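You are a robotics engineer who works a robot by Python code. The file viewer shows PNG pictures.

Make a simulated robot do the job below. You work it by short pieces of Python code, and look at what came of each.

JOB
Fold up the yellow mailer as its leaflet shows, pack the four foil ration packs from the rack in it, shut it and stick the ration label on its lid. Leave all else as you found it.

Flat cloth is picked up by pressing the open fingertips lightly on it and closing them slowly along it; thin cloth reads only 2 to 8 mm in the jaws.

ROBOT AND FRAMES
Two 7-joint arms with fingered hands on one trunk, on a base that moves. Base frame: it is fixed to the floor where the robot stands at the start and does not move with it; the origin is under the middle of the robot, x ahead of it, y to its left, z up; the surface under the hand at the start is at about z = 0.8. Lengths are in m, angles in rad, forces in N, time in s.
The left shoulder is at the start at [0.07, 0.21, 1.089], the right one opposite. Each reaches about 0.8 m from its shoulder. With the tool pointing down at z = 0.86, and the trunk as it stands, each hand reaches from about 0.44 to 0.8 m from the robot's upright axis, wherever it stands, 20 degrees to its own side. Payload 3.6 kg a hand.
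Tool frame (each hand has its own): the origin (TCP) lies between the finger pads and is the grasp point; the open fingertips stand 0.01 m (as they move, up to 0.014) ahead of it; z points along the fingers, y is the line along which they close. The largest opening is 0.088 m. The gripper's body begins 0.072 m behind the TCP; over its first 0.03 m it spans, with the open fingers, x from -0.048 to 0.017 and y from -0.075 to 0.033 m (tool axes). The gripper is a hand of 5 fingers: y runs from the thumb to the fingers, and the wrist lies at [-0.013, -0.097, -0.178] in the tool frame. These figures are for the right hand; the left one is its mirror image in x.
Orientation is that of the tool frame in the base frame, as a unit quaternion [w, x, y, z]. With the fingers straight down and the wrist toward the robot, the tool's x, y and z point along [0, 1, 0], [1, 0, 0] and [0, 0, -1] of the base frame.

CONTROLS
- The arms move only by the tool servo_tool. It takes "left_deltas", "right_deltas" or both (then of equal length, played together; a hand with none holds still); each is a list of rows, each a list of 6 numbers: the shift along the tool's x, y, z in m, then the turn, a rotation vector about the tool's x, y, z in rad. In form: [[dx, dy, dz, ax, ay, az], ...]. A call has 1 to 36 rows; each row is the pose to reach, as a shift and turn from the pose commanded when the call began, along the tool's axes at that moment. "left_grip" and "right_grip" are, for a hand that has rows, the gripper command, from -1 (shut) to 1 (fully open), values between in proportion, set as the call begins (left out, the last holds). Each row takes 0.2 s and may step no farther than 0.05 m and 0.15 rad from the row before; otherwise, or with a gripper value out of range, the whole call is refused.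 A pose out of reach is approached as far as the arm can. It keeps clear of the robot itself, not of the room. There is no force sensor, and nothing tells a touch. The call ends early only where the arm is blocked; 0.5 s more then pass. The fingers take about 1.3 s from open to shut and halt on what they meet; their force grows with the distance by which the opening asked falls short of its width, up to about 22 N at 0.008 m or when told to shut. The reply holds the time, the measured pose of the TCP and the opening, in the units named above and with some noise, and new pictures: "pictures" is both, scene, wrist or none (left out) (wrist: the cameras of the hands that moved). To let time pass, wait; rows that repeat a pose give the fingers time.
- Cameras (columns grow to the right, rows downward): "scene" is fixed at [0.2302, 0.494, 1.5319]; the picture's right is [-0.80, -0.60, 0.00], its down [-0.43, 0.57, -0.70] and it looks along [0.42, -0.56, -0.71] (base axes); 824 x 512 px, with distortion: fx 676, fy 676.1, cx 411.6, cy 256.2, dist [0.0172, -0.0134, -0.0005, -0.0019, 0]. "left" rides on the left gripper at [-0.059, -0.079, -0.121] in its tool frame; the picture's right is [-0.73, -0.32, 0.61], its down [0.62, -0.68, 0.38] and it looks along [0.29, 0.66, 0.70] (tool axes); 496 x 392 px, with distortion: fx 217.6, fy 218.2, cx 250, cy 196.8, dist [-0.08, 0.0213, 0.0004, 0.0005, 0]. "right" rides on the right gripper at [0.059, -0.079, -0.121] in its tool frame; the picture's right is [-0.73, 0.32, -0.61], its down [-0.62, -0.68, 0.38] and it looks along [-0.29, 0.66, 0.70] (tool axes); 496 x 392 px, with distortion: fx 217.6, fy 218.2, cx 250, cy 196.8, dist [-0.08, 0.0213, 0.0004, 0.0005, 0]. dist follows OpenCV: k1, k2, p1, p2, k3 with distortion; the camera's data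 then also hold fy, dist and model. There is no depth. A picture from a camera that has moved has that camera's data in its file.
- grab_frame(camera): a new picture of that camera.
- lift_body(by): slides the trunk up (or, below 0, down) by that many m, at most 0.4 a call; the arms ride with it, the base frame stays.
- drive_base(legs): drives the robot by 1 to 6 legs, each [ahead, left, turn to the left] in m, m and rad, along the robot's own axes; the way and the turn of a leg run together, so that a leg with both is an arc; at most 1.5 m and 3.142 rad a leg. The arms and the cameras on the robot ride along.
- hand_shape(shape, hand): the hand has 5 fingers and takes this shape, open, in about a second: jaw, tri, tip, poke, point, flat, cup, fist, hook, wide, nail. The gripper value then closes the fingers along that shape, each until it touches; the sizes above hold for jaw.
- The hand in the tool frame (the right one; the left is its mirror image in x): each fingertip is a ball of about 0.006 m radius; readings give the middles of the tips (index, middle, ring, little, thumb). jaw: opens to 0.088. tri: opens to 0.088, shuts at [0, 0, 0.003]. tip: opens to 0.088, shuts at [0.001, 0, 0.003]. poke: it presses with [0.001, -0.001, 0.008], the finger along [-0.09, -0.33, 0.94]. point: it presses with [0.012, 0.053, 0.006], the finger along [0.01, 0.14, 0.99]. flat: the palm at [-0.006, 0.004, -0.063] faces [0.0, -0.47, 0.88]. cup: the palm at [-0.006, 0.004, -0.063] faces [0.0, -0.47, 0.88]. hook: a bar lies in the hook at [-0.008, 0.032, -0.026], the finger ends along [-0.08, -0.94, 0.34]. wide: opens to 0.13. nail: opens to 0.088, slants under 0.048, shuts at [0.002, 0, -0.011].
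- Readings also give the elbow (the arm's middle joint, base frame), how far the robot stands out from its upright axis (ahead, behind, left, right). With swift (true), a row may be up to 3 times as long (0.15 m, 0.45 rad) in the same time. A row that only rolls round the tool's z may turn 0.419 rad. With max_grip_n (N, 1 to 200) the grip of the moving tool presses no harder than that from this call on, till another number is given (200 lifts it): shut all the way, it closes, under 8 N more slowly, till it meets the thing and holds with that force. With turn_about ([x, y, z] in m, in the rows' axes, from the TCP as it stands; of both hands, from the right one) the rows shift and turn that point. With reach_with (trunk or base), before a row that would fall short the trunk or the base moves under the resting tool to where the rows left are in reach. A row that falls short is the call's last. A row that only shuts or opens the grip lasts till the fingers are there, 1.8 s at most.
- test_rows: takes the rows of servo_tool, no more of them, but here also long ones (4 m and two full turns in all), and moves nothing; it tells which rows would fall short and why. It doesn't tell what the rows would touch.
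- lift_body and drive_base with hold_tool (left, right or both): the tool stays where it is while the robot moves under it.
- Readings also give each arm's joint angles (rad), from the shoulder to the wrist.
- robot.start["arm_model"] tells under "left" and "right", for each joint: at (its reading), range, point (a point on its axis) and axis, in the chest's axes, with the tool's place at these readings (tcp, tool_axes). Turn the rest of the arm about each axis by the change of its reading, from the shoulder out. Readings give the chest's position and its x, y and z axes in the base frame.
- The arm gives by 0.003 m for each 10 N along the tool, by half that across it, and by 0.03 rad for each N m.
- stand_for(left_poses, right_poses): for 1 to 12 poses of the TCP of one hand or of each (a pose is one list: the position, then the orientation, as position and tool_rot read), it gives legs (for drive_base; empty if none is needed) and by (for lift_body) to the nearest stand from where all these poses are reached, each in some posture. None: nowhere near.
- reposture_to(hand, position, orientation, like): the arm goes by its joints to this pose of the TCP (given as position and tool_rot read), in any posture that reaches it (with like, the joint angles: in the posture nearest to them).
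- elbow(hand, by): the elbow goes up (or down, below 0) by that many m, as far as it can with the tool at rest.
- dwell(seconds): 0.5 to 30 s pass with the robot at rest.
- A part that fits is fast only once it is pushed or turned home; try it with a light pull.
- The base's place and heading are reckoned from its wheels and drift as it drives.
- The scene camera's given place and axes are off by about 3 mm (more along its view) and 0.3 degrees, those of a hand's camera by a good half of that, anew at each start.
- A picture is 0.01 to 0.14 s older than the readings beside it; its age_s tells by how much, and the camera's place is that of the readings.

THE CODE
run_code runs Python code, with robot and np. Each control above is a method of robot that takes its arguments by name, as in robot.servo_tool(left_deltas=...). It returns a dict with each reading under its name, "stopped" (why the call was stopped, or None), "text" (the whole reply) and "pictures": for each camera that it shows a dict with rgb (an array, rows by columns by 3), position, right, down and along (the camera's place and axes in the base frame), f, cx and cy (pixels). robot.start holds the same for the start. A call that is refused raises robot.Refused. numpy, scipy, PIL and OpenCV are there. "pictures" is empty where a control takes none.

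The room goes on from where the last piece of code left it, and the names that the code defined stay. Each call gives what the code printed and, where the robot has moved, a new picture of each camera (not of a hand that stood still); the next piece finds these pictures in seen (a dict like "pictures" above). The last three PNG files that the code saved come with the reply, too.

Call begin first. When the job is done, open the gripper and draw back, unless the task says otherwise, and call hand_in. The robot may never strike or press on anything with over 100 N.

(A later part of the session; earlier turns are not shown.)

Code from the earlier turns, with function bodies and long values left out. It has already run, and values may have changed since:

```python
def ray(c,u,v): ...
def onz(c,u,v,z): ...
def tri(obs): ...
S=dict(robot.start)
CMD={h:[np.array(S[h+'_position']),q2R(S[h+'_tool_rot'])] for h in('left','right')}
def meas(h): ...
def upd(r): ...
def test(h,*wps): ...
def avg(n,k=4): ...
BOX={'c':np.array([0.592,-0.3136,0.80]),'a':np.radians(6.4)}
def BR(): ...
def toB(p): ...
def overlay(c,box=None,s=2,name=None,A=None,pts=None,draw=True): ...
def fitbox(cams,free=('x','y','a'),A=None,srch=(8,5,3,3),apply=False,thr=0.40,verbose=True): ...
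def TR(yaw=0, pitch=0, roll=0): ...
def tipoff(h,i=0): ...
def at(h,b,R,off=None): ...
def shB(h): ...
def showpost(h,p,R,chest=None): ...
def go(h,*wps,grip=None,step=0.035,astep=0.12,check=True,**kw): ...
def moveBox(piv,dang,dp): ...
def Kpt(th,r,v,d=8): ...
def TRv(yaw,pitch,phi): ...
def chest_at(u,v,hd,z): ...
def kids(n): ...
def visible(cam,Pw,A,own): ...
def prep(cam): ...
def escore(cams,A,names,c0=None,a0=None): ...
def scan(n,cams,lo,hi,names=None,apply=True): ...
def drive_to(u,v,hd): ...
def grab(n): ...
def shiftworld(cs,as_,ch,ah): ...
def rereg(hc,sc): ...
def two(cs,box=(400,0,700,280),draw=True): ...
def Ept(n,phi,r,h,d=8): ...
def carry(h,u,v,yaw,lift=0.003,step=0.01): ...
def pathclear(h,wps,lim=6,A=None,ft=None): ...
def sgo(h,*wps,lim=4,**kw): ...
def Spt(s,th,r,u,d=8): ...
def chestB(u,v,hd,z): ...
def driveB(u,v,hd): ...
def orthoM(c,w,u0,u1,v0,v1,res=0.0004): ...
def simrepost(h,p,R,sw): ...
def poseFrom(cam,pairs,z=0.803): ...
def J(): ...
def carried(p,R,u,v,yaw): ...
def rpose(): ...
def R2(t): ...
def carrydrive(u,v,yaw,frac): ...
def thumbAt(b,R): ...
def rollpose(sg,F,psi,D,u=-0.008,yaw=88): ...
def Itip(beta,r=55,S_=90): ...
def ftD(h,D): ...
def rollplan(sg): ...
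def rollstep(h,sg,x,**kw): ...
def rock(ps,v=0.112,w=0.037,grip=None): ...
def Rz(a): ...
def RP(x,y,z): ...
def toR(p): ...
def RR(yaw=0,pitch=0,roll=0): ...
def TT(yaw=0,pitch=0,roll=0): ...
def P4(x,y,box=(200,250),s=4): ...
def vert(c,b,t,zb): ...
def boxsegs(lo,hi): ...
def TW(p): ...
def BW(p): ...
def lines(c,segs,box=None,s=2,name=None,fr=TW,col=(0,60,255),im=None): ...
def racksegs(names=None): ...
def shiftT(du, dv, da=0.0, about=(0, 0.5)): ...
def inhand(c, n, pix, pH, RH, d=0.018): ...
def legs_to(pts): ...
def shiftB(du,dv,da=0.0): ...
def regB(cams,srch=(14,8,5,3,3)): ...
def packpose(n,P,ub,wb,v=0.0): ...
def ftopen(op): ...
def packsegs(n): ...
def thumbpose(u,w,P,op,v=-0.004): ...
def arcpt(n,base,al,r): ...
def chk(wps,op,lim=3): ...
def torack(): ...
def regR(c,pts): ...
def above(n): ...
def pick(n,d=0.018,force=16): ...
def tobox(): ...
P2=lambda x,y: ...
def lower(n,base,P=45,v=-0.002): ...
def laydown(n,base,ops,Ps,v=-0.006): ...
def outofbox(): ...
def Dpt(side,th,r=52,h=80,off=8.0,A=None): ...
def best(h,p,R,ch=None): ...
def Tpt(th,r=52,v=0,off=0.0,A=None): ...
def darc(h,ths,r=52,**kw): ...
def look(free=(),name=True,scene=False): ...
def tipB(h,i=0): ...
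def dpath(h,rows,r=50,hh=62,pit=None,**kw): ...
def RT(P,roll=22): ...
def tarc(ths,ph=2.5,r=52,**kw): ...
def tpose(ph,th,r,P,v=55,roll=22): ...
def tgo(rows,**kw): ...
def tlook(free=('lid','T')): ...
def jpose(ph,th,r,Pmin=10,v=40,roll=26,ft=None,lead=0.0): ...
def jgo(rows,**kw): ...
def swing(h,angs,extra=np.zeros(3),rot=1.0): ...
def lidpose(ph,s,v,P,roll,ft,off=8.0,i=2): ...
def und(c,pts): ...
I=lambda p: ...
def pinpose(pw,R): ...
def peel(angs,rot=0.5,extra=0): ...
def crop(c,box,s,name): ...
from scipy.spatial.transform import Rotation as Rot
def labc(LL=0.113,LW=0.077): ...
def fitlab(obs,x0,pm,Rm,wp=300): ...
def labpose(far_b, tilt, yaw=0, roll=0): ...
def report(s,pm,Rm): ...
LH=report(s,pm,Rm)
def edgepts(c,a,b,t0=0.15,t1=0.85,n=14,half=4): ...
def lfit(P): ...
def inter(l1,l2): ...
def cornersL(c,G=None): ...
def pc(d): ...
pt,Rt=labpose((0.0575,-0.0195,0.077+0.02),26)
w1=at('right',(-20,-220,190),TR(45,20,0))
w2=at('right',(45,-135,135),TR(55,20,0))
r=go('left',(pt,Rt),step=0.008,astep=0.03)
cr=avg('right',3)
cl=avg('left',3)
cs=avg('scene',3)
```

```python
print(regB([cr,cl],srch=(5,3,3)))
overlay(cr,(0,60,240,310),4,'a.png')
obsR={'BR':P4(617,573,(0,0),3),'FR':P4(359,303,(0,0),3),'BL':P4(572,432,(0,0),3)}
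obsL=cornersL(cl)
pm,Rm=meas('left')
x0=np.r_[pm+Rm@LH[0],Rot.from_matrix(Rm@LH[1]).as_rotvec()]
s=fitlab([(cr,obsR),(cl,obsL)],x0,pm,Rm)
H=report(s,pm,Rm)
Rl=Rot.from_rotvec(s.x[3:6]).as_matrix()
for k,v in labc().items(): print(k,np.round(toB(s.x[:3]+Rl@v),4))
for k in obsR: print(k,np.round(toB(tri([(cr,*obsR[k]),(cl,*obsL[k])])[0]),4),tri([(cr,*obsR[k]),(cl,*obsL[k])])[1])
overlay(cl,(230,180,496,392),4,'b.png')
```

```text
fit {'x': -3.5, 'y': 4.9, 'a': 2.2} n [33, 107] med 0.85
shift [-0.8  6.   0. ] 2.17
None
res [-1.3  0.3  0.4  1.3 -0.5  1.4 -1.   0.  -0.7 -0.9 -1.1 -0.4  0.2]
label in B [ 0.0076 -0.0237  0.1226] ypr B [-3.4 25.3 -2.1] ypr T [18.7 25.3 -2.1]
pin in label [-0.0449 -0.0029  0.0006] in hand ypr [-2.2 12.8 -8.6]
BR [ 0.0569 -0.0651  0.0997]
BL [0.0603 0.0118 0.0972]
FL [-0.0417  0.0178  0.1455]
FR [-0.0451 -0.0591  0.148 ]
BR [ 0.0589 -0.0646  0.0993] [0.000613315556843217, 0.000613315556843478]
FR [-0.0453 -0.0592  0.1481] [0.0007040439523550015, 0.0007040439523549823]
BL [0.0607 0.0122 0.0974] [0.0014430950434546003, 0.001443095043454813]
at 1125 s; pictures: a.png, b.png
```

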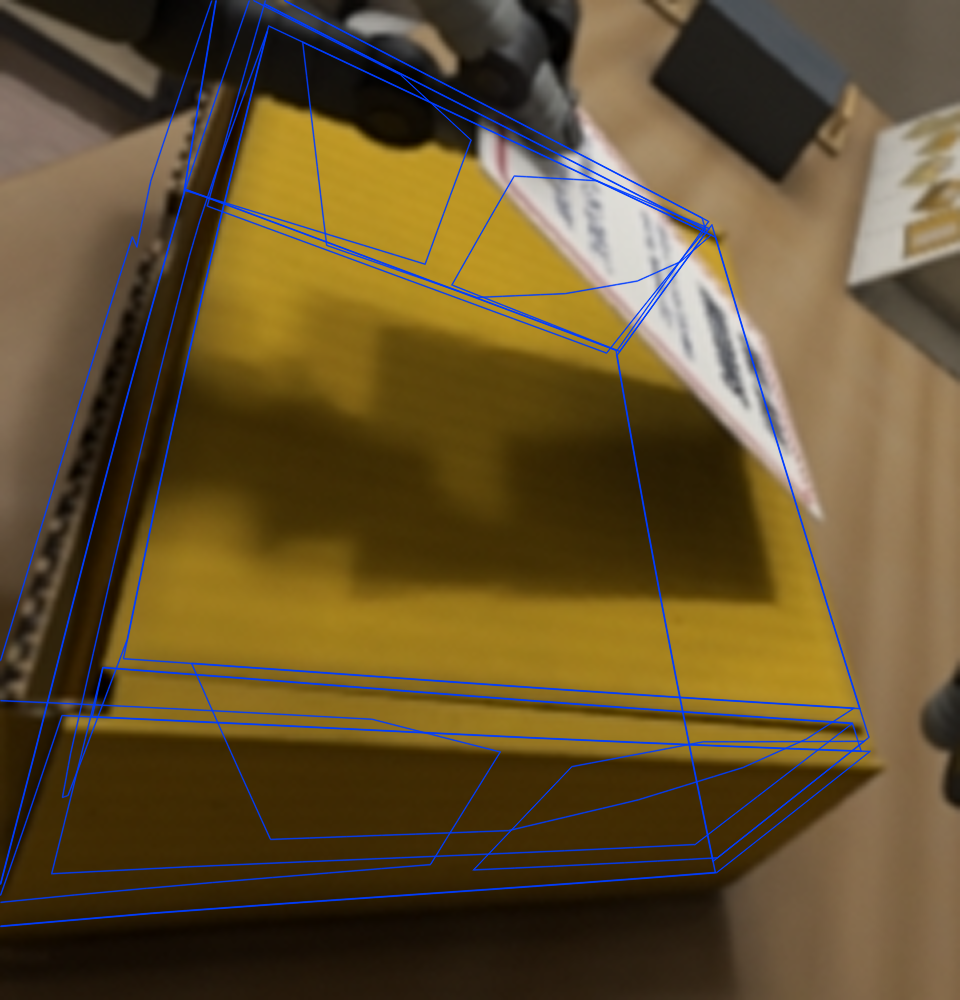

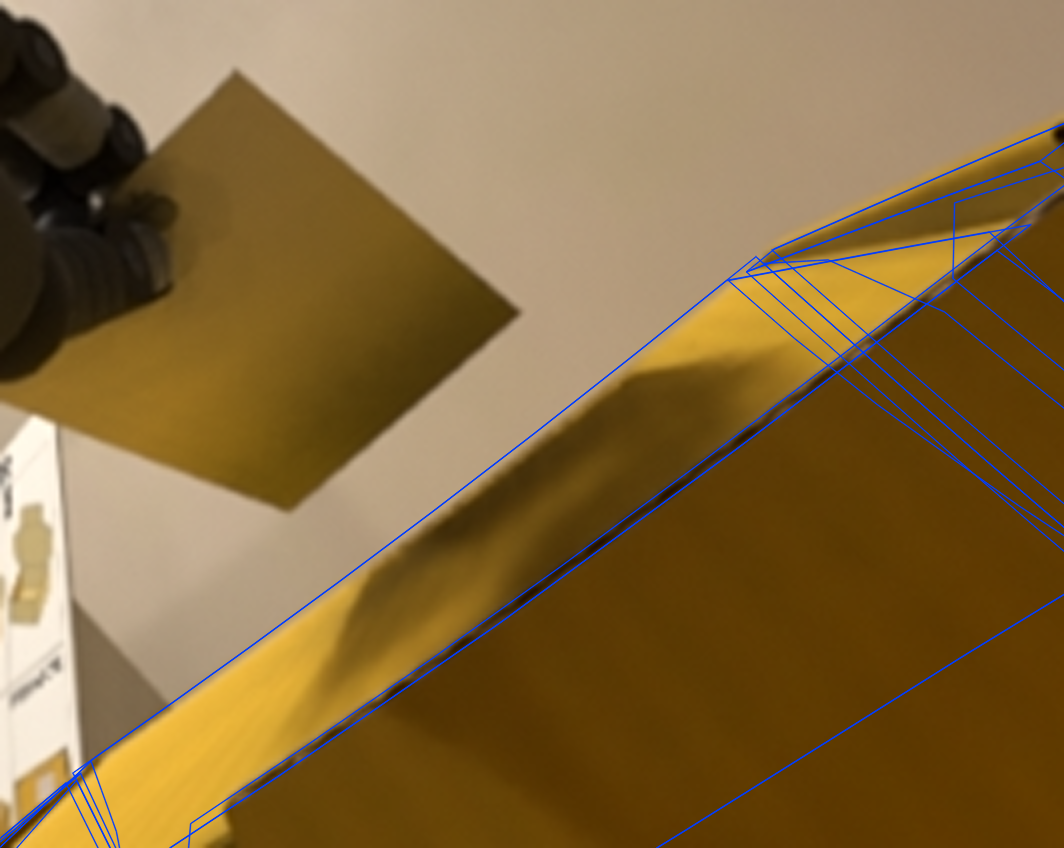

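```python
shiftB(0.0008,-0.006,np.radians(-2.17)) if False else None
import copy
print(BOX)
a0=0.4745538620736114
d=toB(np.array([0.6329,-0.4698,0.8]))
oa=BOX['a']
shiftB(d[0],d[1],a0-BOX['a']); print(BOX)
overlay(cr,(0,60,240,310),4,'a.png')
print(fitbox([cr],srch=(5,3,3)))
```

```text
{'c': array([ 0.6294, -0.4648,  0.8   ]), 'a': np.float64(0.5124219897014275)}
{'c': array([ 0.6329, -0.4698,  0.8   ]), 'a': np.float64(0.4745538620736114)}
fit {'x': -0.0, 'y': 0.9, 'a': 1.3} n [40] med 0.17
({'base': 0.0, 'F': np.float64(84.5032975957454), 'K': 89.5, 'lid': 92.3, 'T': 88, 'eFL': 90, 'eKL': 90, 'DL': 88, 'SL': 90, 'PL': 90, 'IL': 90, 'eFR': 90, 'eKR': 90, 'DR': 90, 'SR': 90, 'PR': 90, 'IR': 90}, array([ 0.6329, -0.4689,  0.8   ]), np.float64(0.4975440553610523))
at 1125 s; pictures: a.png
```

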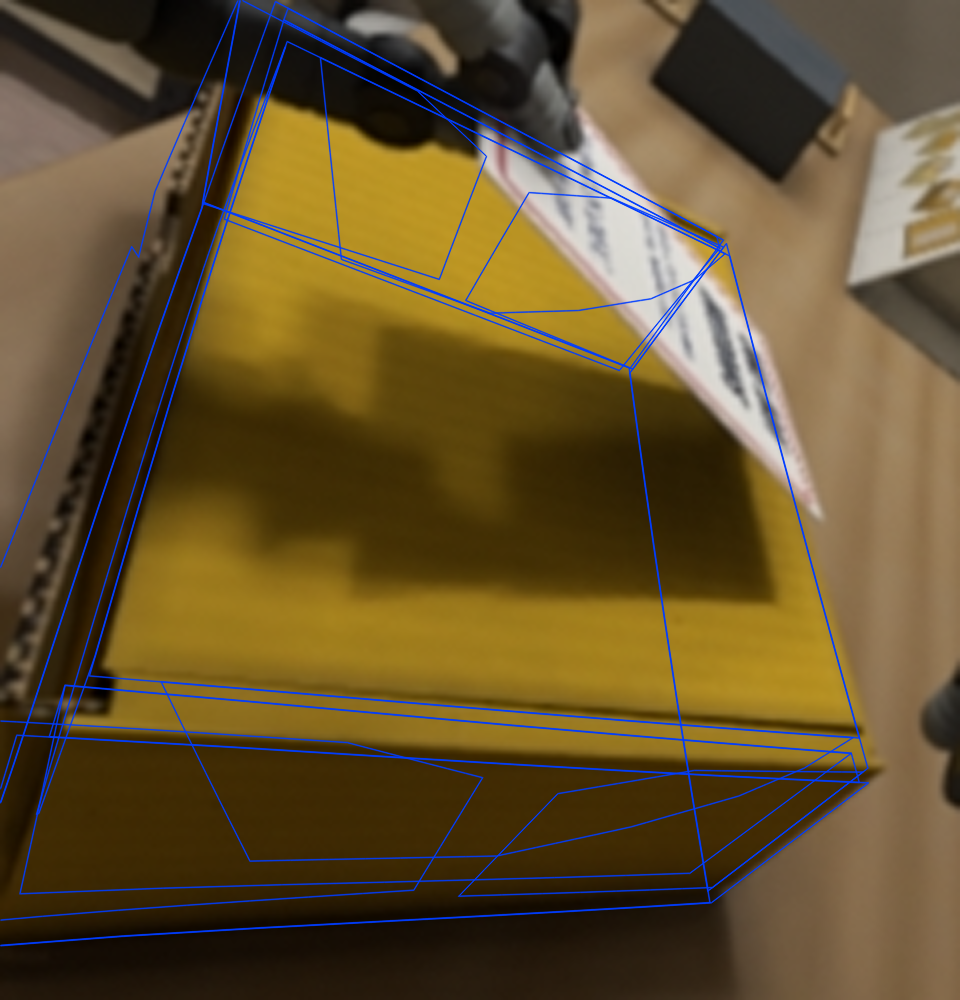

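```python
def oz(c,xy,o,s_,w): 
    return np.array(onz(c,*P4(*xy,o,s_),0.8+w))
for nm,xy,w in [('BR top',(884,768),0.0765),('FR top',(66,727),0.0765),('mid R top',(500,750),0.0765),('lid FR',(105,668),0.072),('lid BR',(864,728),0.077),('BL top',(722,232),0.0765),('BR bot',(722,889),0),('bot',(10,934),0),('lid front far',(258,98),0.072),('F top near',(10,690),0.075),('F top far',(212,92),0.075)]:
    print(nm,np.round(toB(oz(cr,xy,(0,60),4,w))*1000,1))
o=(480,40)
Q={nm:oz(cs,xy,o,5,w) for nm,xy,w in [('BRt',(148,156),0.0765),('BLt',(117,537),0.0765),('FLt',(598,577),0.0765),('BLb',(100,716),0),('FLb',(547,756),0),('lBR',(206,184),0.0995),('lBL',(195,312),0.0973),('lFL',(534,213),0.1455),('lFR',(529,88),0.148),('lidFL',(583,570),0.072),('lidFR',(553,216),0.072)]}
for k,v in Q.items(): print(k,np.round(toB(v)*1000,1))
```

```text
BR top [  81.3 -112.5   76.5]
FR top [ -69.7 -115.3   76.5]
mid R top [ -12.3 -114.2   76.5]
lid FR [ -67.3 -102.7   72. ]
lid BR [  77.9 -101.5   77. ]
BL top [ 75.1 121.4  76.5]
BR bot [  80.4 -112.2    0. ]
bot [ -67.6 -114.2    0. ]
lid front far [-70.5  69.2  72. ]
F top near [ -76.  -109.4   75. ]
F top far [-78.7  57.2  75. ]
BRt [  75.1 -117.2   76.5]
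BLt [ 73.7 116.6  76.5]
FLt [-78.3 115.6  76.5]
BLb [ 72.4 113.7  -0. ]
FLb [-76.5 112.9   0. ]
lBR [ 54.4 -62.1  99.5]
lBL [55.  15.8 97.3]
lFL [-48.6  18.  145.5]
lFR [-48.6 -56.7 148. ]
lidFL [-74.8 106.4  72. ]
lidFR [ -72.3 -104.7   72. ]
at 1125 s; pictures: none, as the robot has not moved
```

```python
shiftB(0.0027,0.0028,np.radians(1.2))
LH=H
pt,Rt=labpose((0.0575,-0.0195,0.077+0.006),23)
print(toB(pt),toB(CMD['left'][0]))
r=go('left',(pt,Rt),step=0.004,astep=0.02)
cr=avg('right',3); cl=avg('left',3); cs=avg('scene',3)
pc(cornersL(cl))
crop(cr,(40,60,260,280),5,'a.png')
crop(cs,(480,40,660,200),5,'b.png')
```

```text
[-0.0384 -0.0225  0.1244] [-0.0381 -0.0229  0.1441]
left B [-37.6 -21.2 124.8] errB [0.8 1.3 0.4] deg [ 0.   0.1 -0.2] op 0.0004 t 1126.2
{'FR': [288.61, 196.82], 'BR': [361.8, 259.29], 'BL': [300.7, 307.62]}
at 1126 s; pictures: scene, left, a.png, b.png
```

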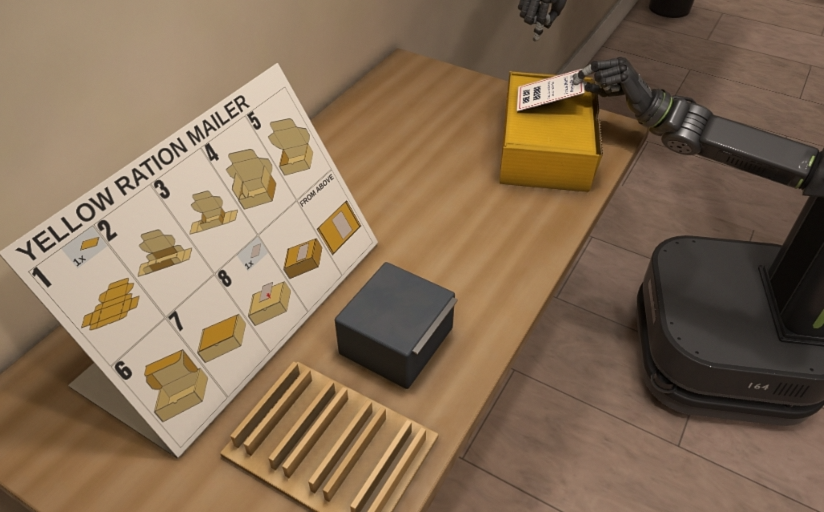

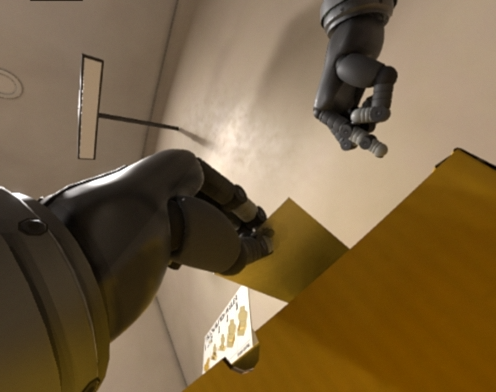

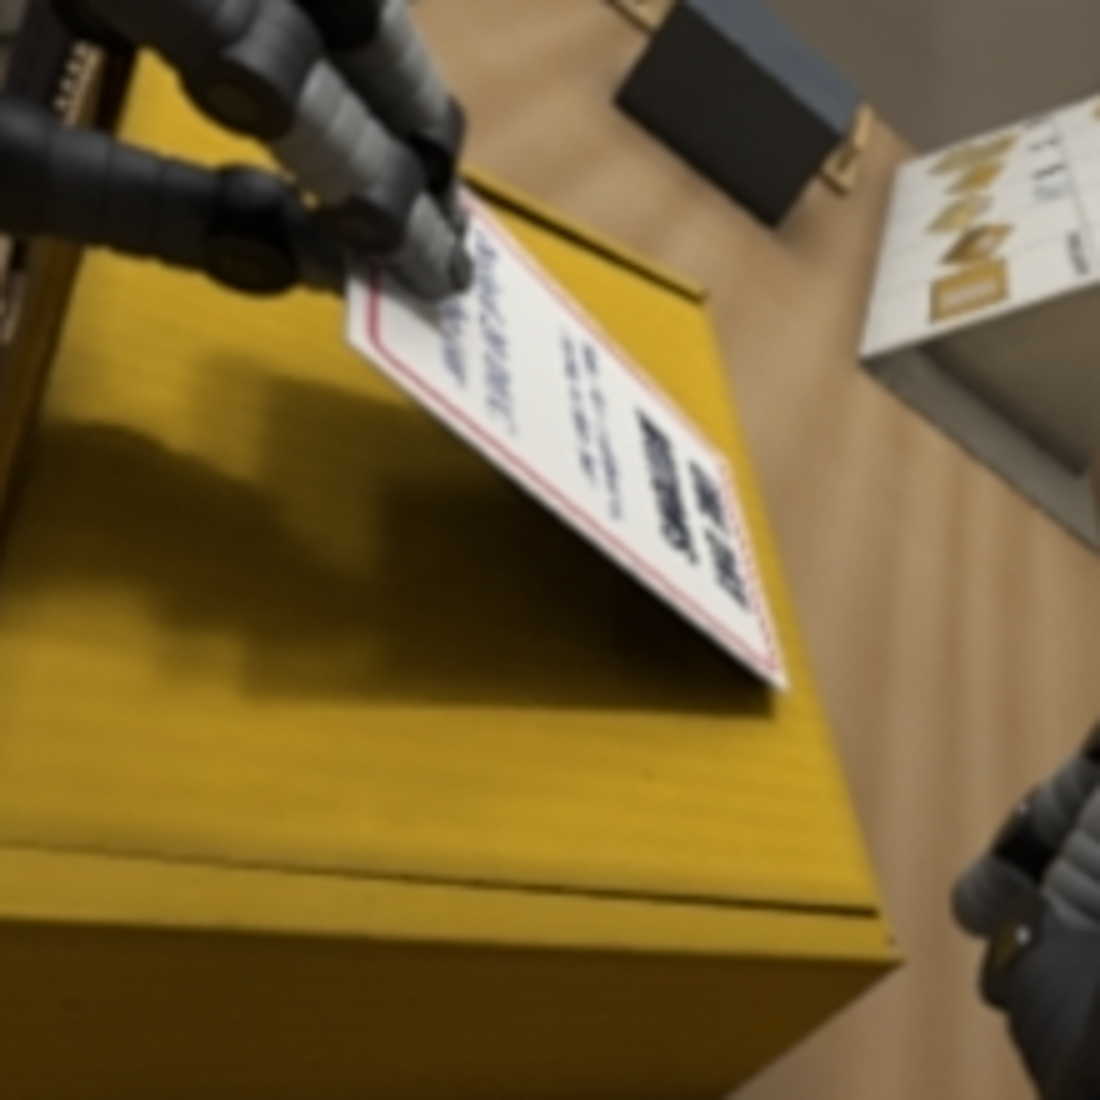

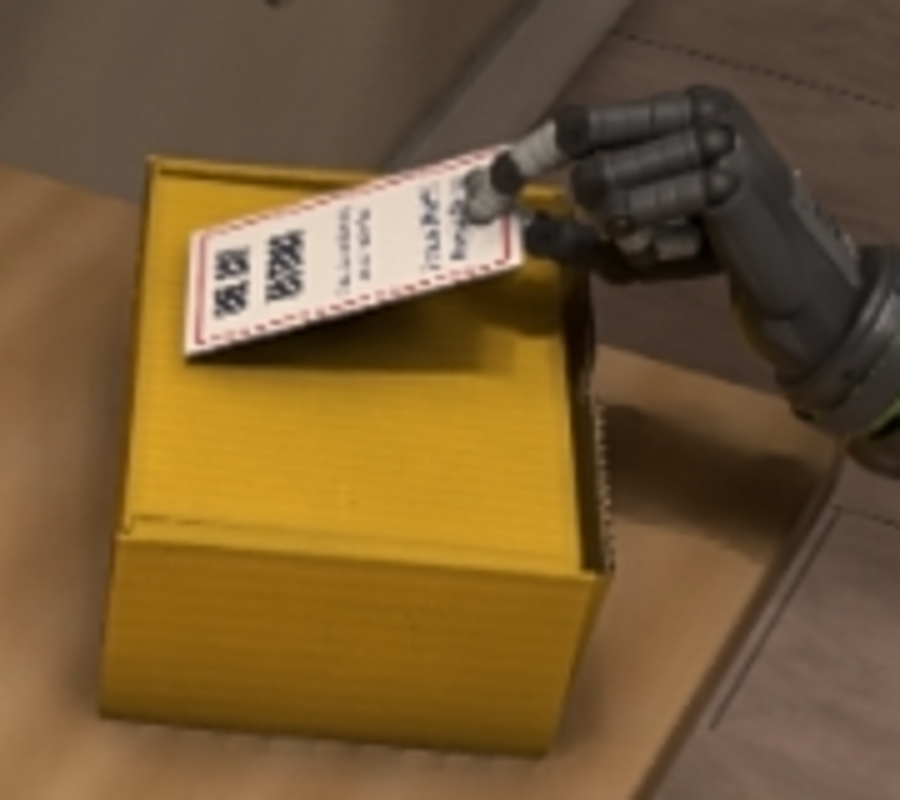

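```python
obsR={'BR':P4(791,694,(40,60),5),'FR':P4(345,340,(40,60),5),'BL':P4(725,455,(40,60),5)}
obsL={'FR':cornersL(cl)['FR']}
pm,Rm=meas('left')
x0=np.r_[pm+Rm@LH[0],Rot.from_matrix(Rm@LH[1]).as_rotvec()]
s=fitlab([(cr,obsR),(cl,cornersL(cl))],x0,pm,Rm)
H=report(s,pm,Rm)
Rl=Rot.from_rotvec(s.x[3:6]).as_matrix()
for k,v in labc().items(): print(k,np.round(toB(s.x[:3]+Rl@v),4))
def sceneB(xy,w,o=(480,40),s_=5):
    # place in the box's own frame, from the scene picture alone
    bc=(Q['BRt']+Q['BLt'])/2; dv=(Q['BLt']-Q['BRt']); dv/=np.linalg.norm(dv); du=np.array([dv[1],-dv[0],0])
    p=oz(cs,xy,o,s_,w)-bc
    return np.round([1000*(p@du)+75.5,1000*(p@dv)],1)
for nm,xy,w in [('BR',(193,230),0.083),('BL',(184,356),0.082),('FL',(522,266),0.127),('FR',(517,144),0.128)]: print(nm,sceneB(xy,w))
```

```text
res [-1.8  0.4  0.5  0.3  0.   0.4  0.2  0.4 -1.2 -1.  -0.1 -0.1  0. ]
label in B [ 0.0061 -0.0188  0.1056] ypr B [-0.  23.6  1.4] ypr T [22.1 23.6  1.4]
pin in label [-0.0446 -0.0022  0.0001] in hand ypr [-2.2 13.4 -7.2]
BR [ 0.0575 -0.0574  0.0821]
BL [0.0583 0.0196 0.0839]
FL [-0.0453  0.0197  0.1291]
FR [-0.0461 -0.0573  0.1273]
BR [ 61.7 -54.2]
BL [60.4 23.6]
FL [-44.5  22.7]
FR [-43.5 -52. ]
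at 1126 s; pictures: none, as the robot has not moved
```

```python
p,R=CMD['left']
d=BR()@np.array([-0.0005,-0.0005,-0.007])
r=go('left',(p+d,R),step=0.002)
cr=avg('right',3); cl=avg('left',3); cs=avg('scene',3)
crop(cr,(20,60,240,280),5,'a.png')
crop(cs,(480,40,660,200),5,'b.png')
```

```text
left B [-37.7 -22.5 118.2] errB [1.3 0.5 0.8] deg [ 0.1  0.2 -0.2] op 0.0004 t 1127.2
at 1127 s; pictures: scene, left, a.png, b.png
```

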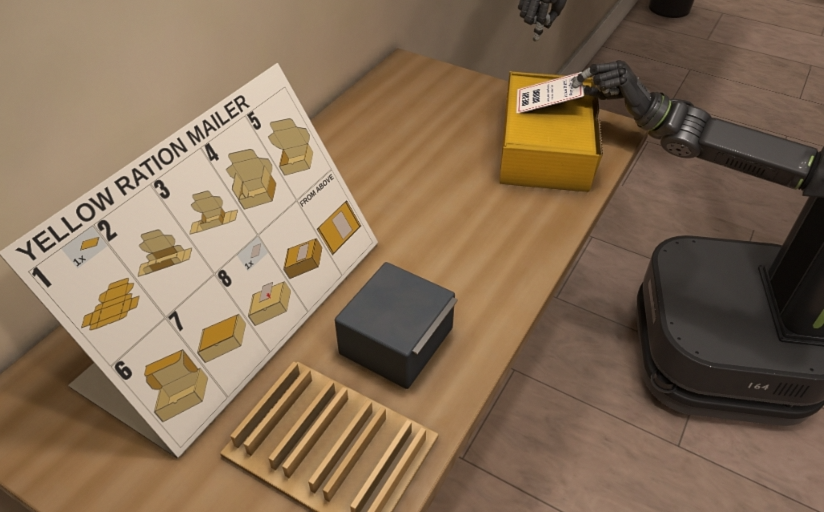

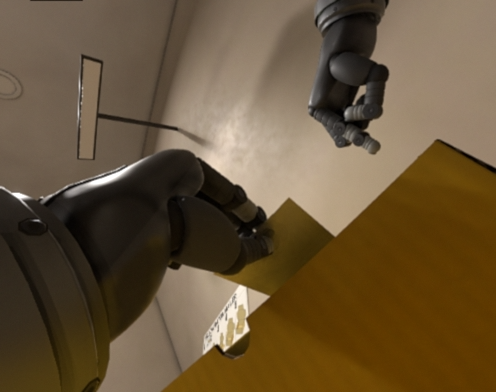

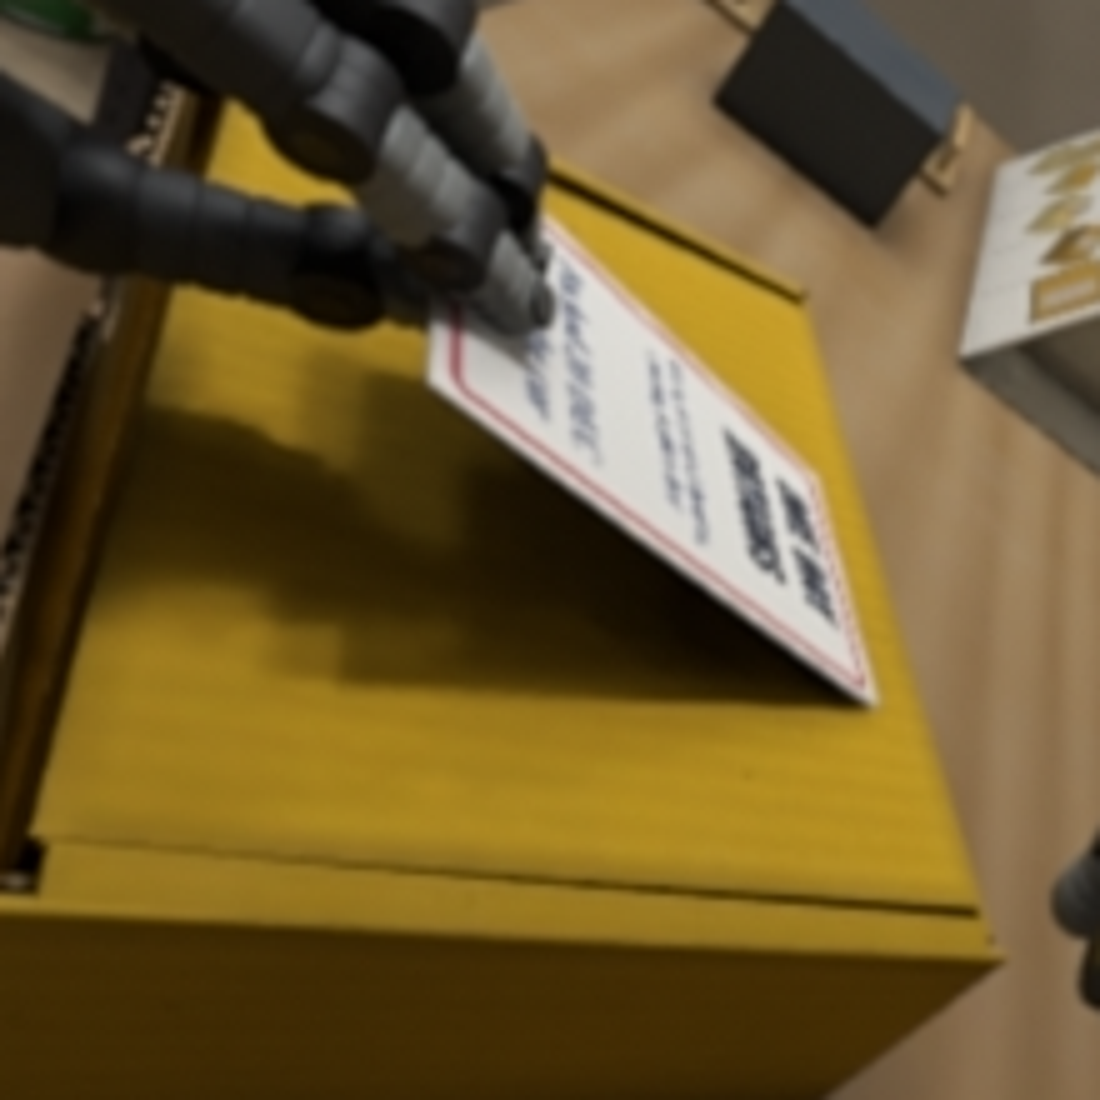

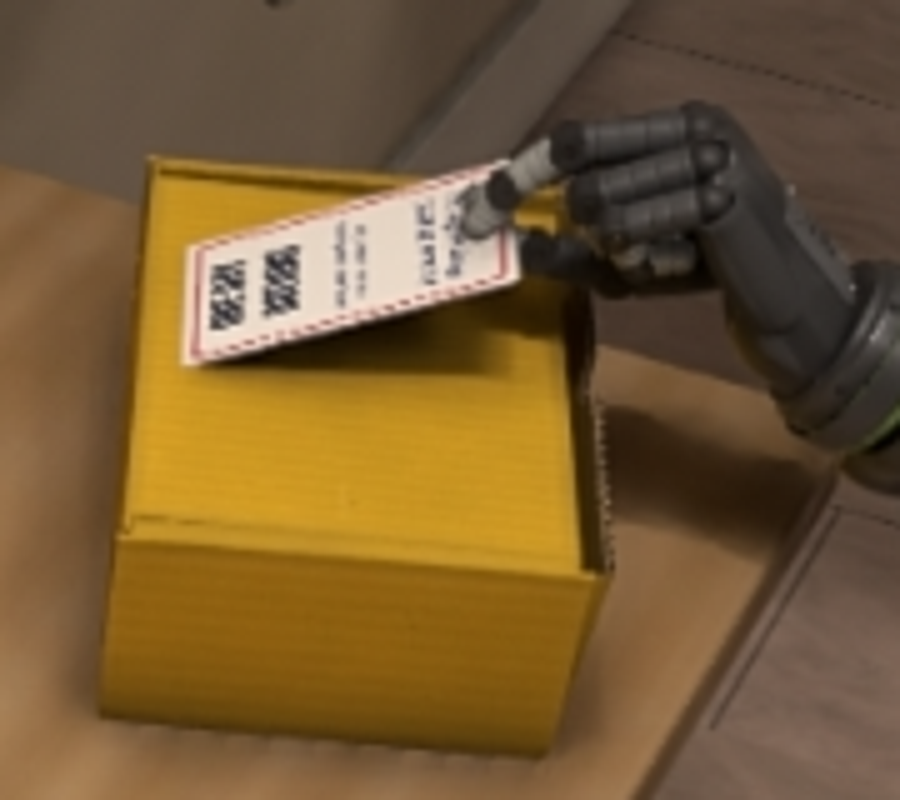

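```python
for nm,xy in [('BR',(879,709)),('BL',(815,470)),('box BR',(1004,961)),('box BL',(808,290)),('lid BR',(980,912)),('lid FR',(28,833))]:
    print(nm,np.round(1000*toB(oz(cr,xy,(20,60),5,0.0765)),1))
for nm,xy,w in [('BR',(186,245),0.0765),('BL',(182,366),0.0765)]: print(nm,sceneB(xy,w))
# thumb outline in the plane v=-0.022
def onv(c,x,y,v):
    o,dv=ray(c,x,y) if isinstance(ray(c,x,y),tuple) else (np.array(c['position']),ray(c,x,y))
    a=toB(o); b=toB(o+dv); t=(v-a[1])/(b[1]-a[1]); return a+t*(b-a)
for xy in [(340,328),(260,300),(150,280),(60,255),(0,243),(340,205),(60,135)]:
    print(xy,np.round(1000*onv(cr,*P4(*xy,(20,60),5),-0.022),1))
```

```text
BR [ 61.1 -55.9  76.5]
BL [60.8 23.3 76.5]
box BR [  75.9 -117.3   76.5]
box BL [ 77.3 118.9  76.5]
lid BR [  73.3 -106.1   76.5]
lid FR [ -72.7 -106.7   76.5]
BR [ 63.5 -54.6]
BL [60.6 21.4]
(340, 328) [-52.2 -22.   97.9]
(260, 300) [-63.  -22.   97.5]
(150, 280) [-75.8 -22.   93.9]
(60, 255) [-85.7 -22.   92.6]
(0, 243) [-91.6 -22.   91.1]
(340, 205) [-58.7 -22.  118.9]
(60, 135) [-88.8 -22.  111.3]
at 1127 s; pictures: none, as the robot has not moved
```

```python
p,R=CMD['left']
Rb=BR()
p1=p+Rb@np.array([0,0,0.003]); p2=p1+Rb@np.array([-0.003,-0.003,0]); p3=p2+Rb@np.array([0,0,-0.003])
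r=go('left',(p1,R),(p2,R),(p2,R),(p3,R),step=0.0015)
# arc about the far edge: 23 -> 17.5 deg
L0=0.101
def arc(t0,t1): return Rb@np.array([-L0*(np.cos(np.radians(t1))-np.cos(np.radians(t0))),0,L0*(np.sin(np.radians(t1))-np.sin(np.radians(t0)))])
R2=Rb@Rot.from_euler('y',2,degrees=True).as_matrix()@Rb.T@R
r=go('left',(p3+arc(23.5,20.5),R),(p3+arc(23.5,17.5),R2),step=0.002,astep=0.01)
cr=avg('right',3); cl=avg('left',3); cs=avg('scene',3)
crop(cr,(20,60,240,280),5,'a.png')
crop(cs,(480,40,660,200),5,'b.png')
```

```text
left B [-42.6 -24.7 118.1] errB [-0.6  1.4  0.7] deg [ 0.1  0.2 -0.2] op 0.0004 t 1129.1
left B [-45.4 -23.9 106.7] errB [ 0.2  2.1 -0.8] deg [ 0.  -0.3 -0.3] op 0.0004 t 1130.8
at 1131 s; pictures: scene, left, a.png, b.png
```

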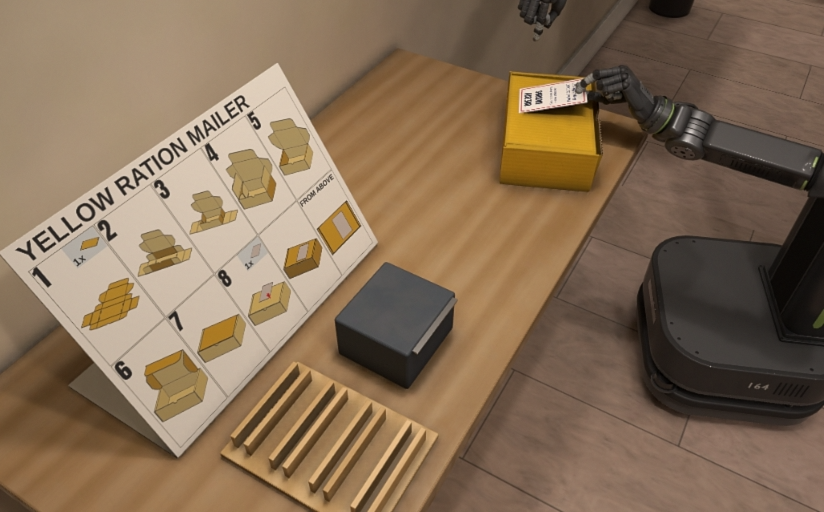

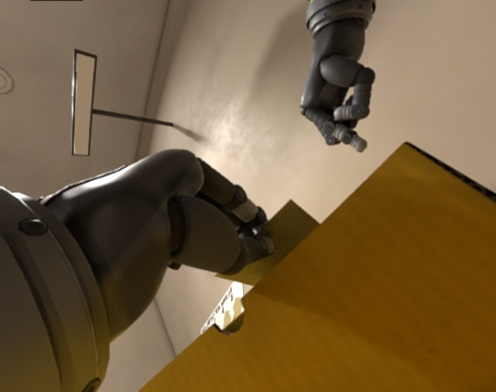

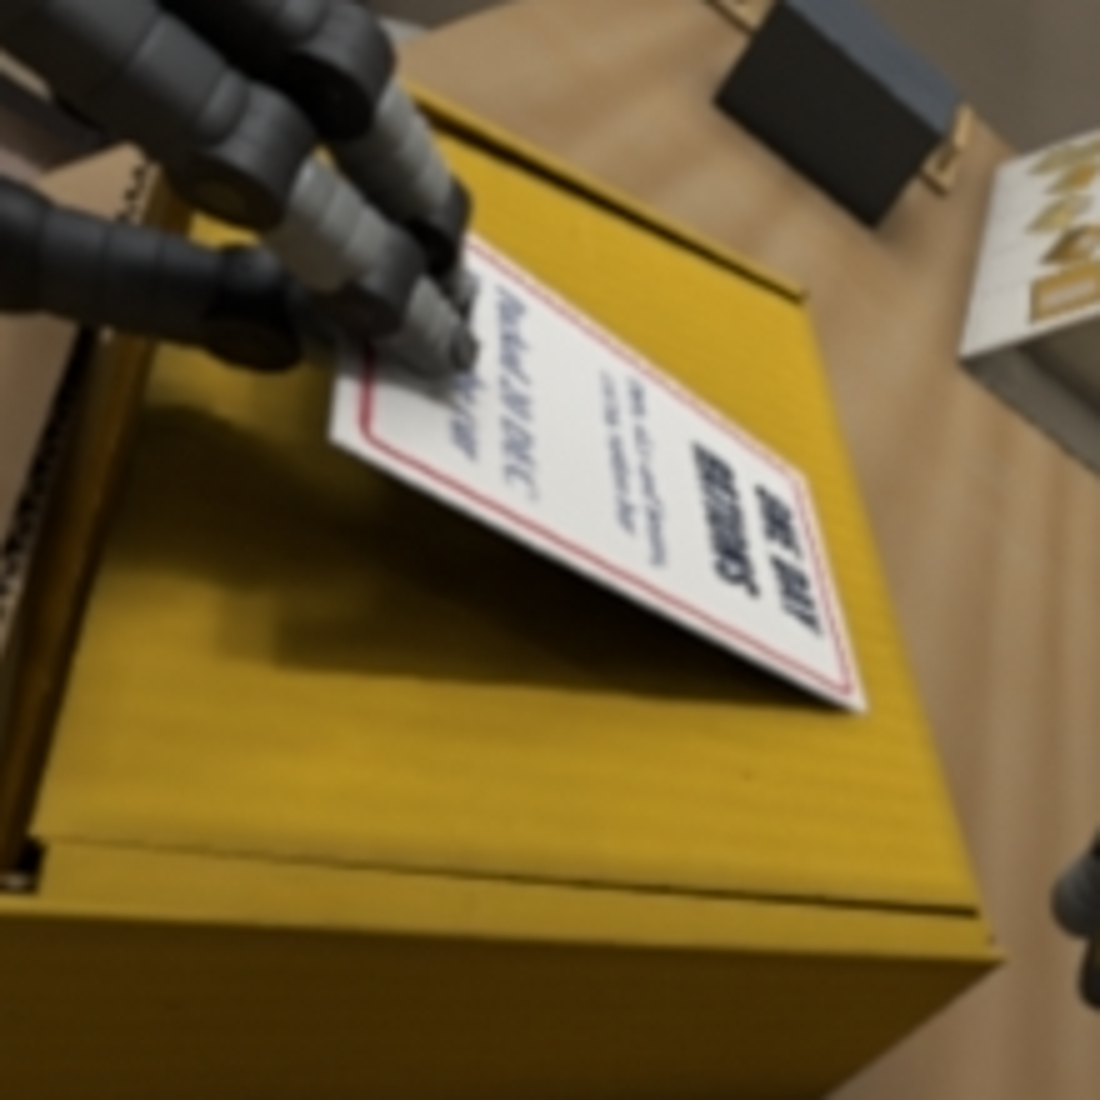

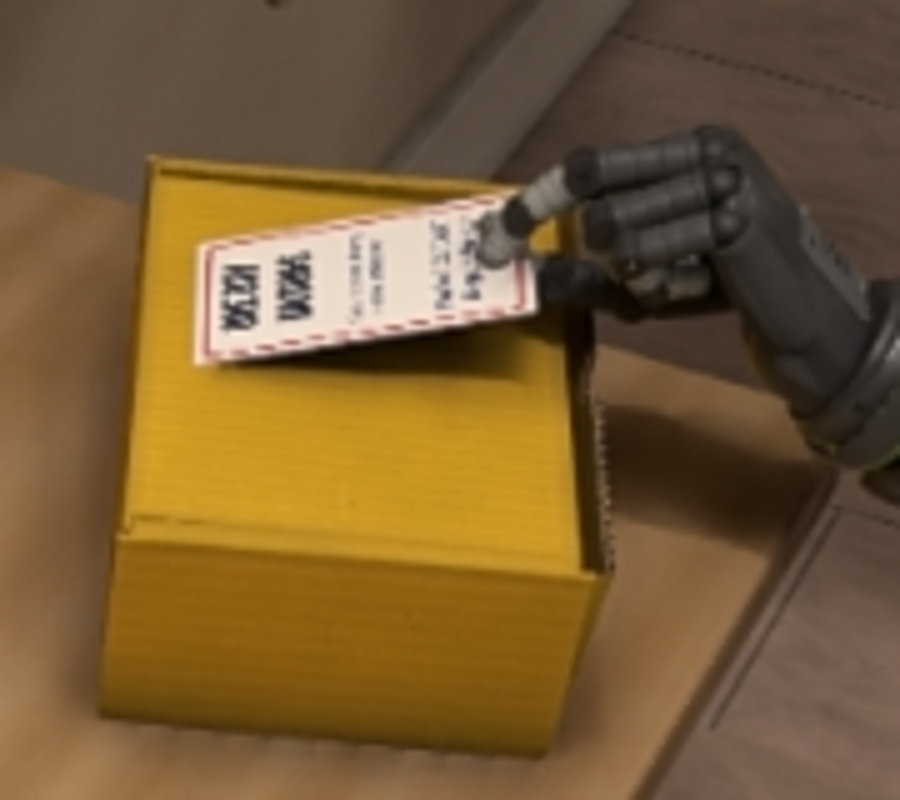

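```python
for nm,xy in [('BR',(868,714)),('BL',(805,476))]:
    print(nm,np.round(1000*toB(oz(cr,xy,(20,60),5,0.0765)),1))
for nm,xy,w in [('BR',(197,244),0.0765),('BL',(195,365),0.0765)]: print(nm,sceneB(xy,w))
obsR={'BR':P4(868,714,(20,60),5),'FR':P4(327,440,(20,60),5),'BL':P4(805,476,(20,60),5)}
crop(cl,(200,180,340,300),7,'a.png')
pm,Rm=meas('left')
x0=np.r_[pm+Rm@LH[0],Rot.from_matrix(Rm@LH[1]).as_rotvec()]
s=fitlab([(cr,obsR),(cl,{'FR':(290.3,199.3),'FL':(215.5,274)})],x0,pm,Rm)
H=report(s,pm,Rm)
Rl=Rot.from_rotvec(s.x[3:6]).as_matrix()
for k,v in labc().items(): print(k,np.round(toB(s.x[:3]+Rl@v),4))
for xy in [(255,370),(150,335),(60,315),(0,312)]:
    print(xy,np.round(1000*onv(cr,*P4(*xy,(20,60),5),-0.024),1))
```

```text
BR [ 57.5 -58.1  76.5]
BL [56.8 19.1 76.5]
BR [ 59.7 -55.9]
BL [56.3 20. ]
res [-0.1  0.8  0.4  0.2  0.7 -0.   0.5 -0.7 -1.5  0.9  0.1]
label in B [ 0.0008 -0.0226  0.0933] ypr B [-0.1 14.9  0.6] ypr T [22.  14.9  0.6]
pin in label [-0.0451 -0.0013  0.0004] in hand ypr [-0.6  3.1 -7.7]
BR [ 0.0552 -0.0612  0.0784]
BL [0.0556 0.0158 0.0791]
FL [-0.0536  0.016   0.1082]
FR [-0.0539 -0.061   0.1075]
(255, 370) [-60.5 -24.   85.8]
(150, 335) [-73.9 -24.   85.7]
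(60, 315) [-83.9 -24.   83.9]
(0, 312) [-89.9 -24.   80.9]
at 1131 s; pictures: a.png
```

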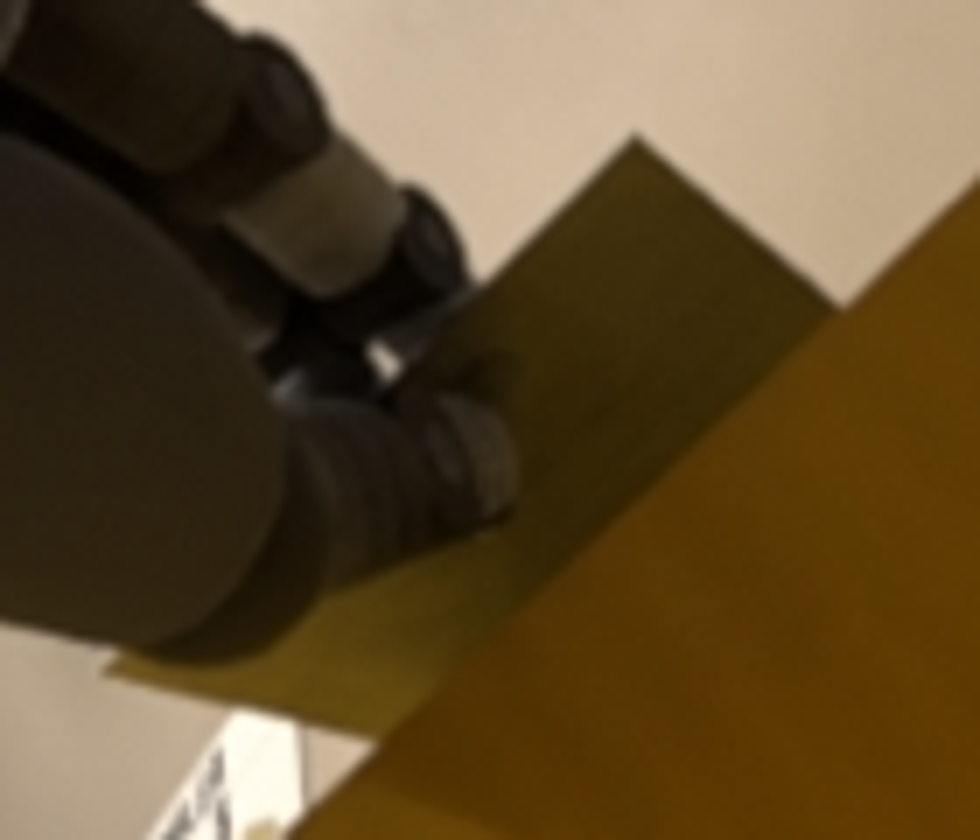

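```python
Rp=TR(65,20,0)
w1=at('right',(55,-80,130),Rp); w2=at('right',(51,-19.5,105),Rp)
print(test('right',w1,w2,at('right',(51,-19.5,80),Rp)))
print('cam',toB(w2[0]+Rp@np.array([0.059,-0.079,-0.121])))
r=go('right',w1,w2,step=0.015,astep=0.05)
print(tipB('right'))
cr=avg('right',3); cs=avg('scene',3)
crop(cr,(60,60,320,300),4,'a.png')
crop(cs,(480,0,680,200),5,'b.png')
```

```text
every row is in reach
right fingertips at the last pose, as now bent (base frame): [[0.686, -0.458, 0.881], [0.697, -0.475, 0.919], [0.711, -0.48, 0.925], [0.721, -0.482, 0.93], [0.684, -0.474, 0.915]]
cam [-0.05   -0.1019  0.1941]
right B [ 50.7 -19.6 107.6] errB [-1.7  2.5  0.1] deg [-0.1 -0.  -0. ] op 0.0 t 1134.0
[ 49.3197 -17.0183 105.1463]
at 1134 s; pictures: scene, right, a.png, b.png
```

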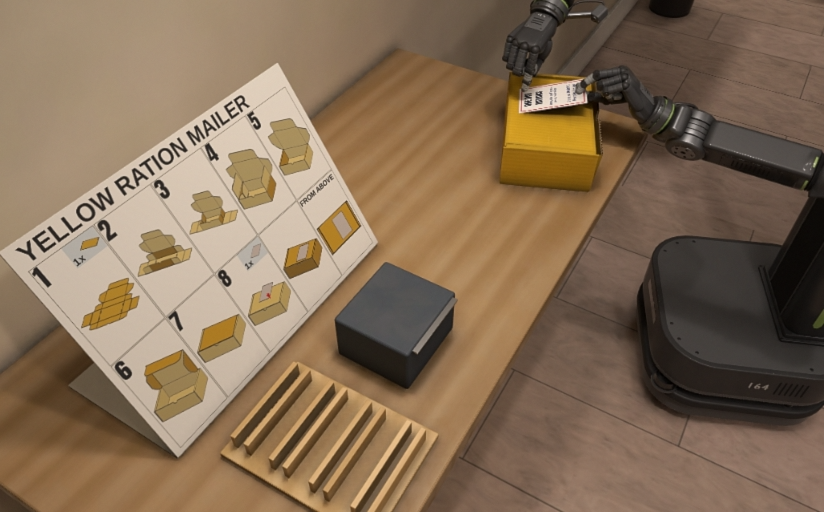

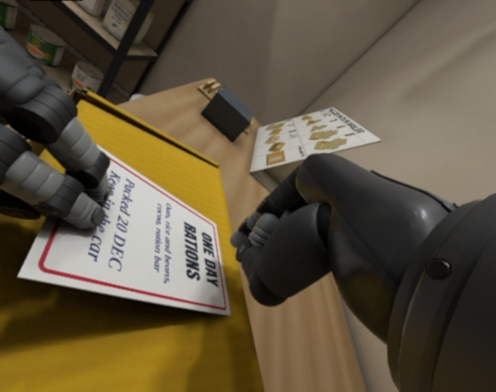

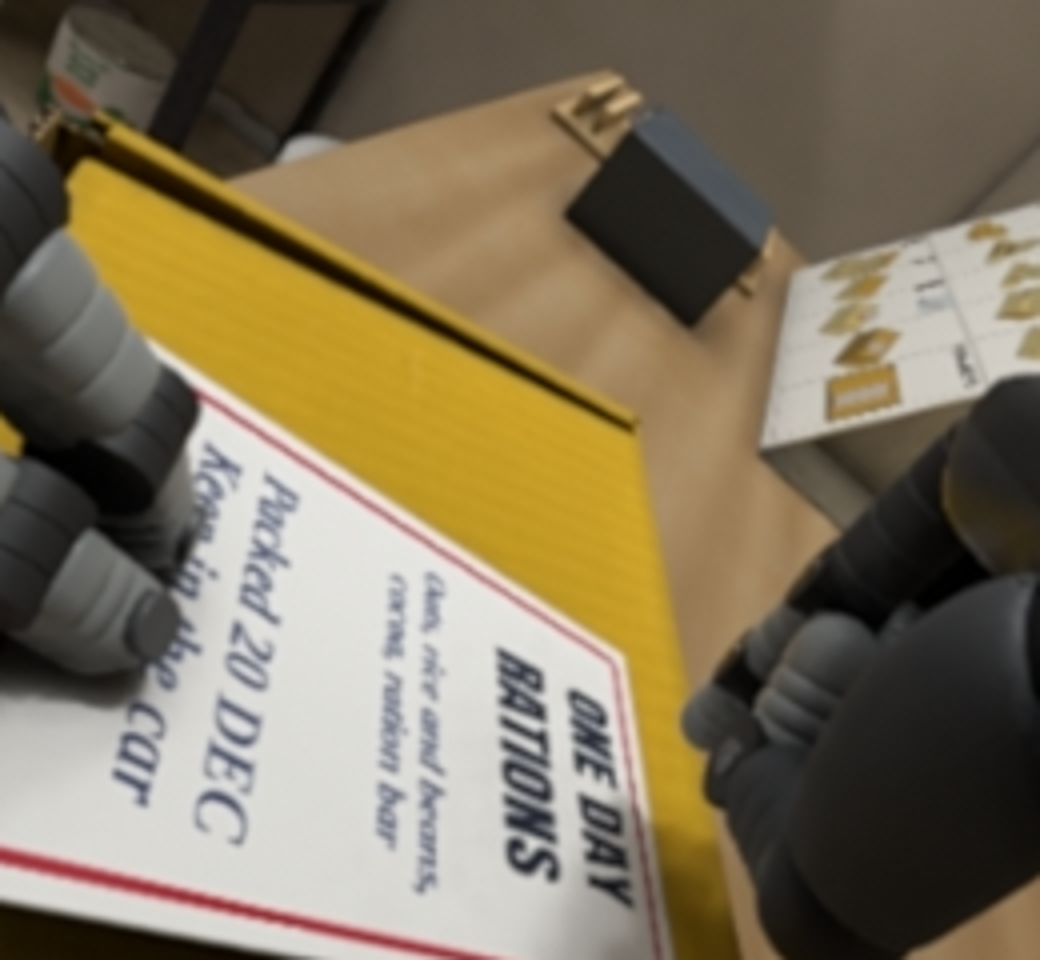

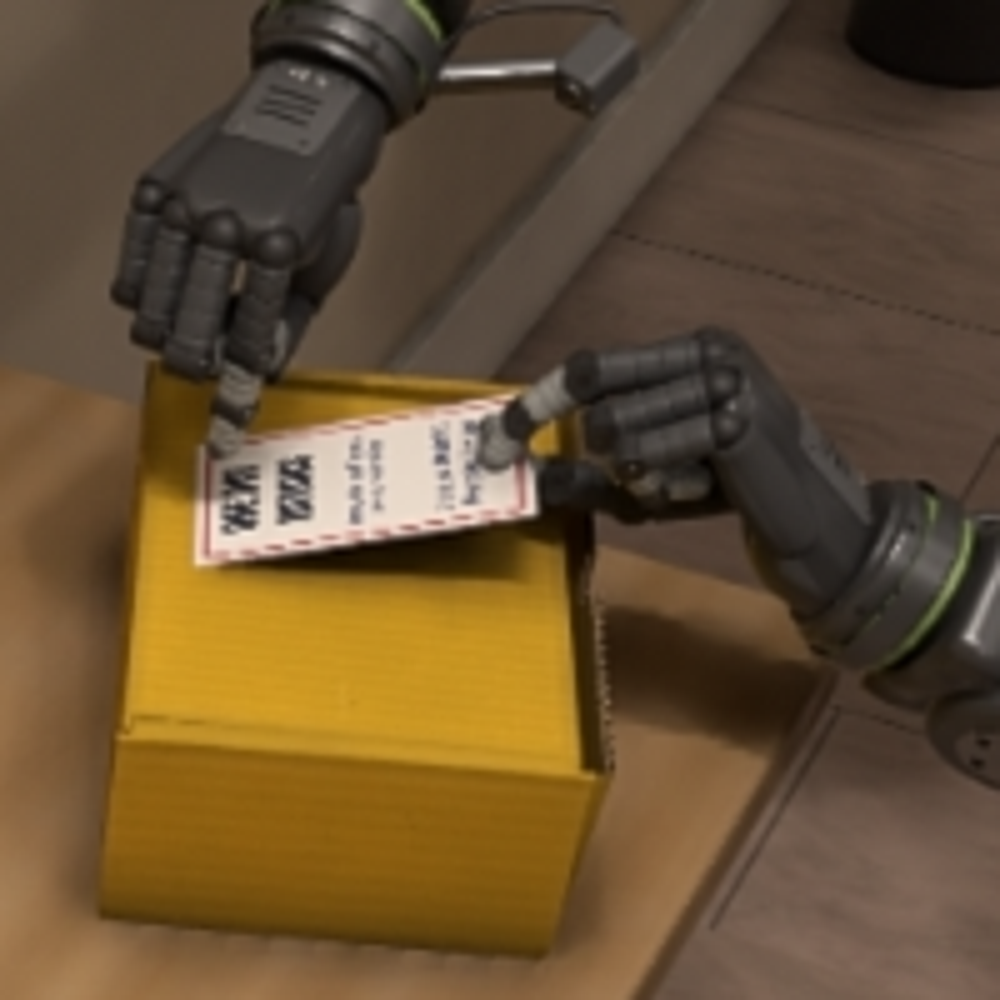

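```python
for w in (92,87,84,81.5):
    r=go('right',at('right',(52,-21,w),Rp),step=0.004)
    print(w,np.round(tipB('right'),1),S['right_fingertips'][0])
cr=avg('right',3); cs=avg('scene',3)
crop(cr,(0,100,300,392),3,'a.png')
crop(cs,(480,0,680,200),5,'b.png')
```

```text
right B [ 52.2 -21.   95.8] errB [-1.2  2.6  1.3] deg [-0.1 -0.  -0. ] op 0.0 t 1135.3
92 [ 50.8 -18.4  93.3] [0.0023, 0.0008, 0.0029]
right B [ 51.4 -21.4  90.6] errB [-2.   2.1  1.1] deg [-0.1 -0.1  0.2] op 0.0 t 1136.2
87 [ 50.  -18.9  88.1] [0.0023, 0.0008, 0.0029]
right B [ 51.8 -21.5  88.7] errB [-1.6  2.   2.2] deg [-0.1 -0.   0.1] op 0.0 t 1137.0
84 [ 50.4 -19.   86.2] [0.0023, 0.0008, 0.0029]
right B [ 52.7 -21.7  85.8] errB [-0.6  1.9  1.8] deg [-0.1 -0.   0.1] op 0.0 t 1137.6
81.5 [ 51.4 -19.1  83.3] [0.0023, 0.0008, 0.0029]
at 1138 s; pictures: scene, right, a.png, b.png
```

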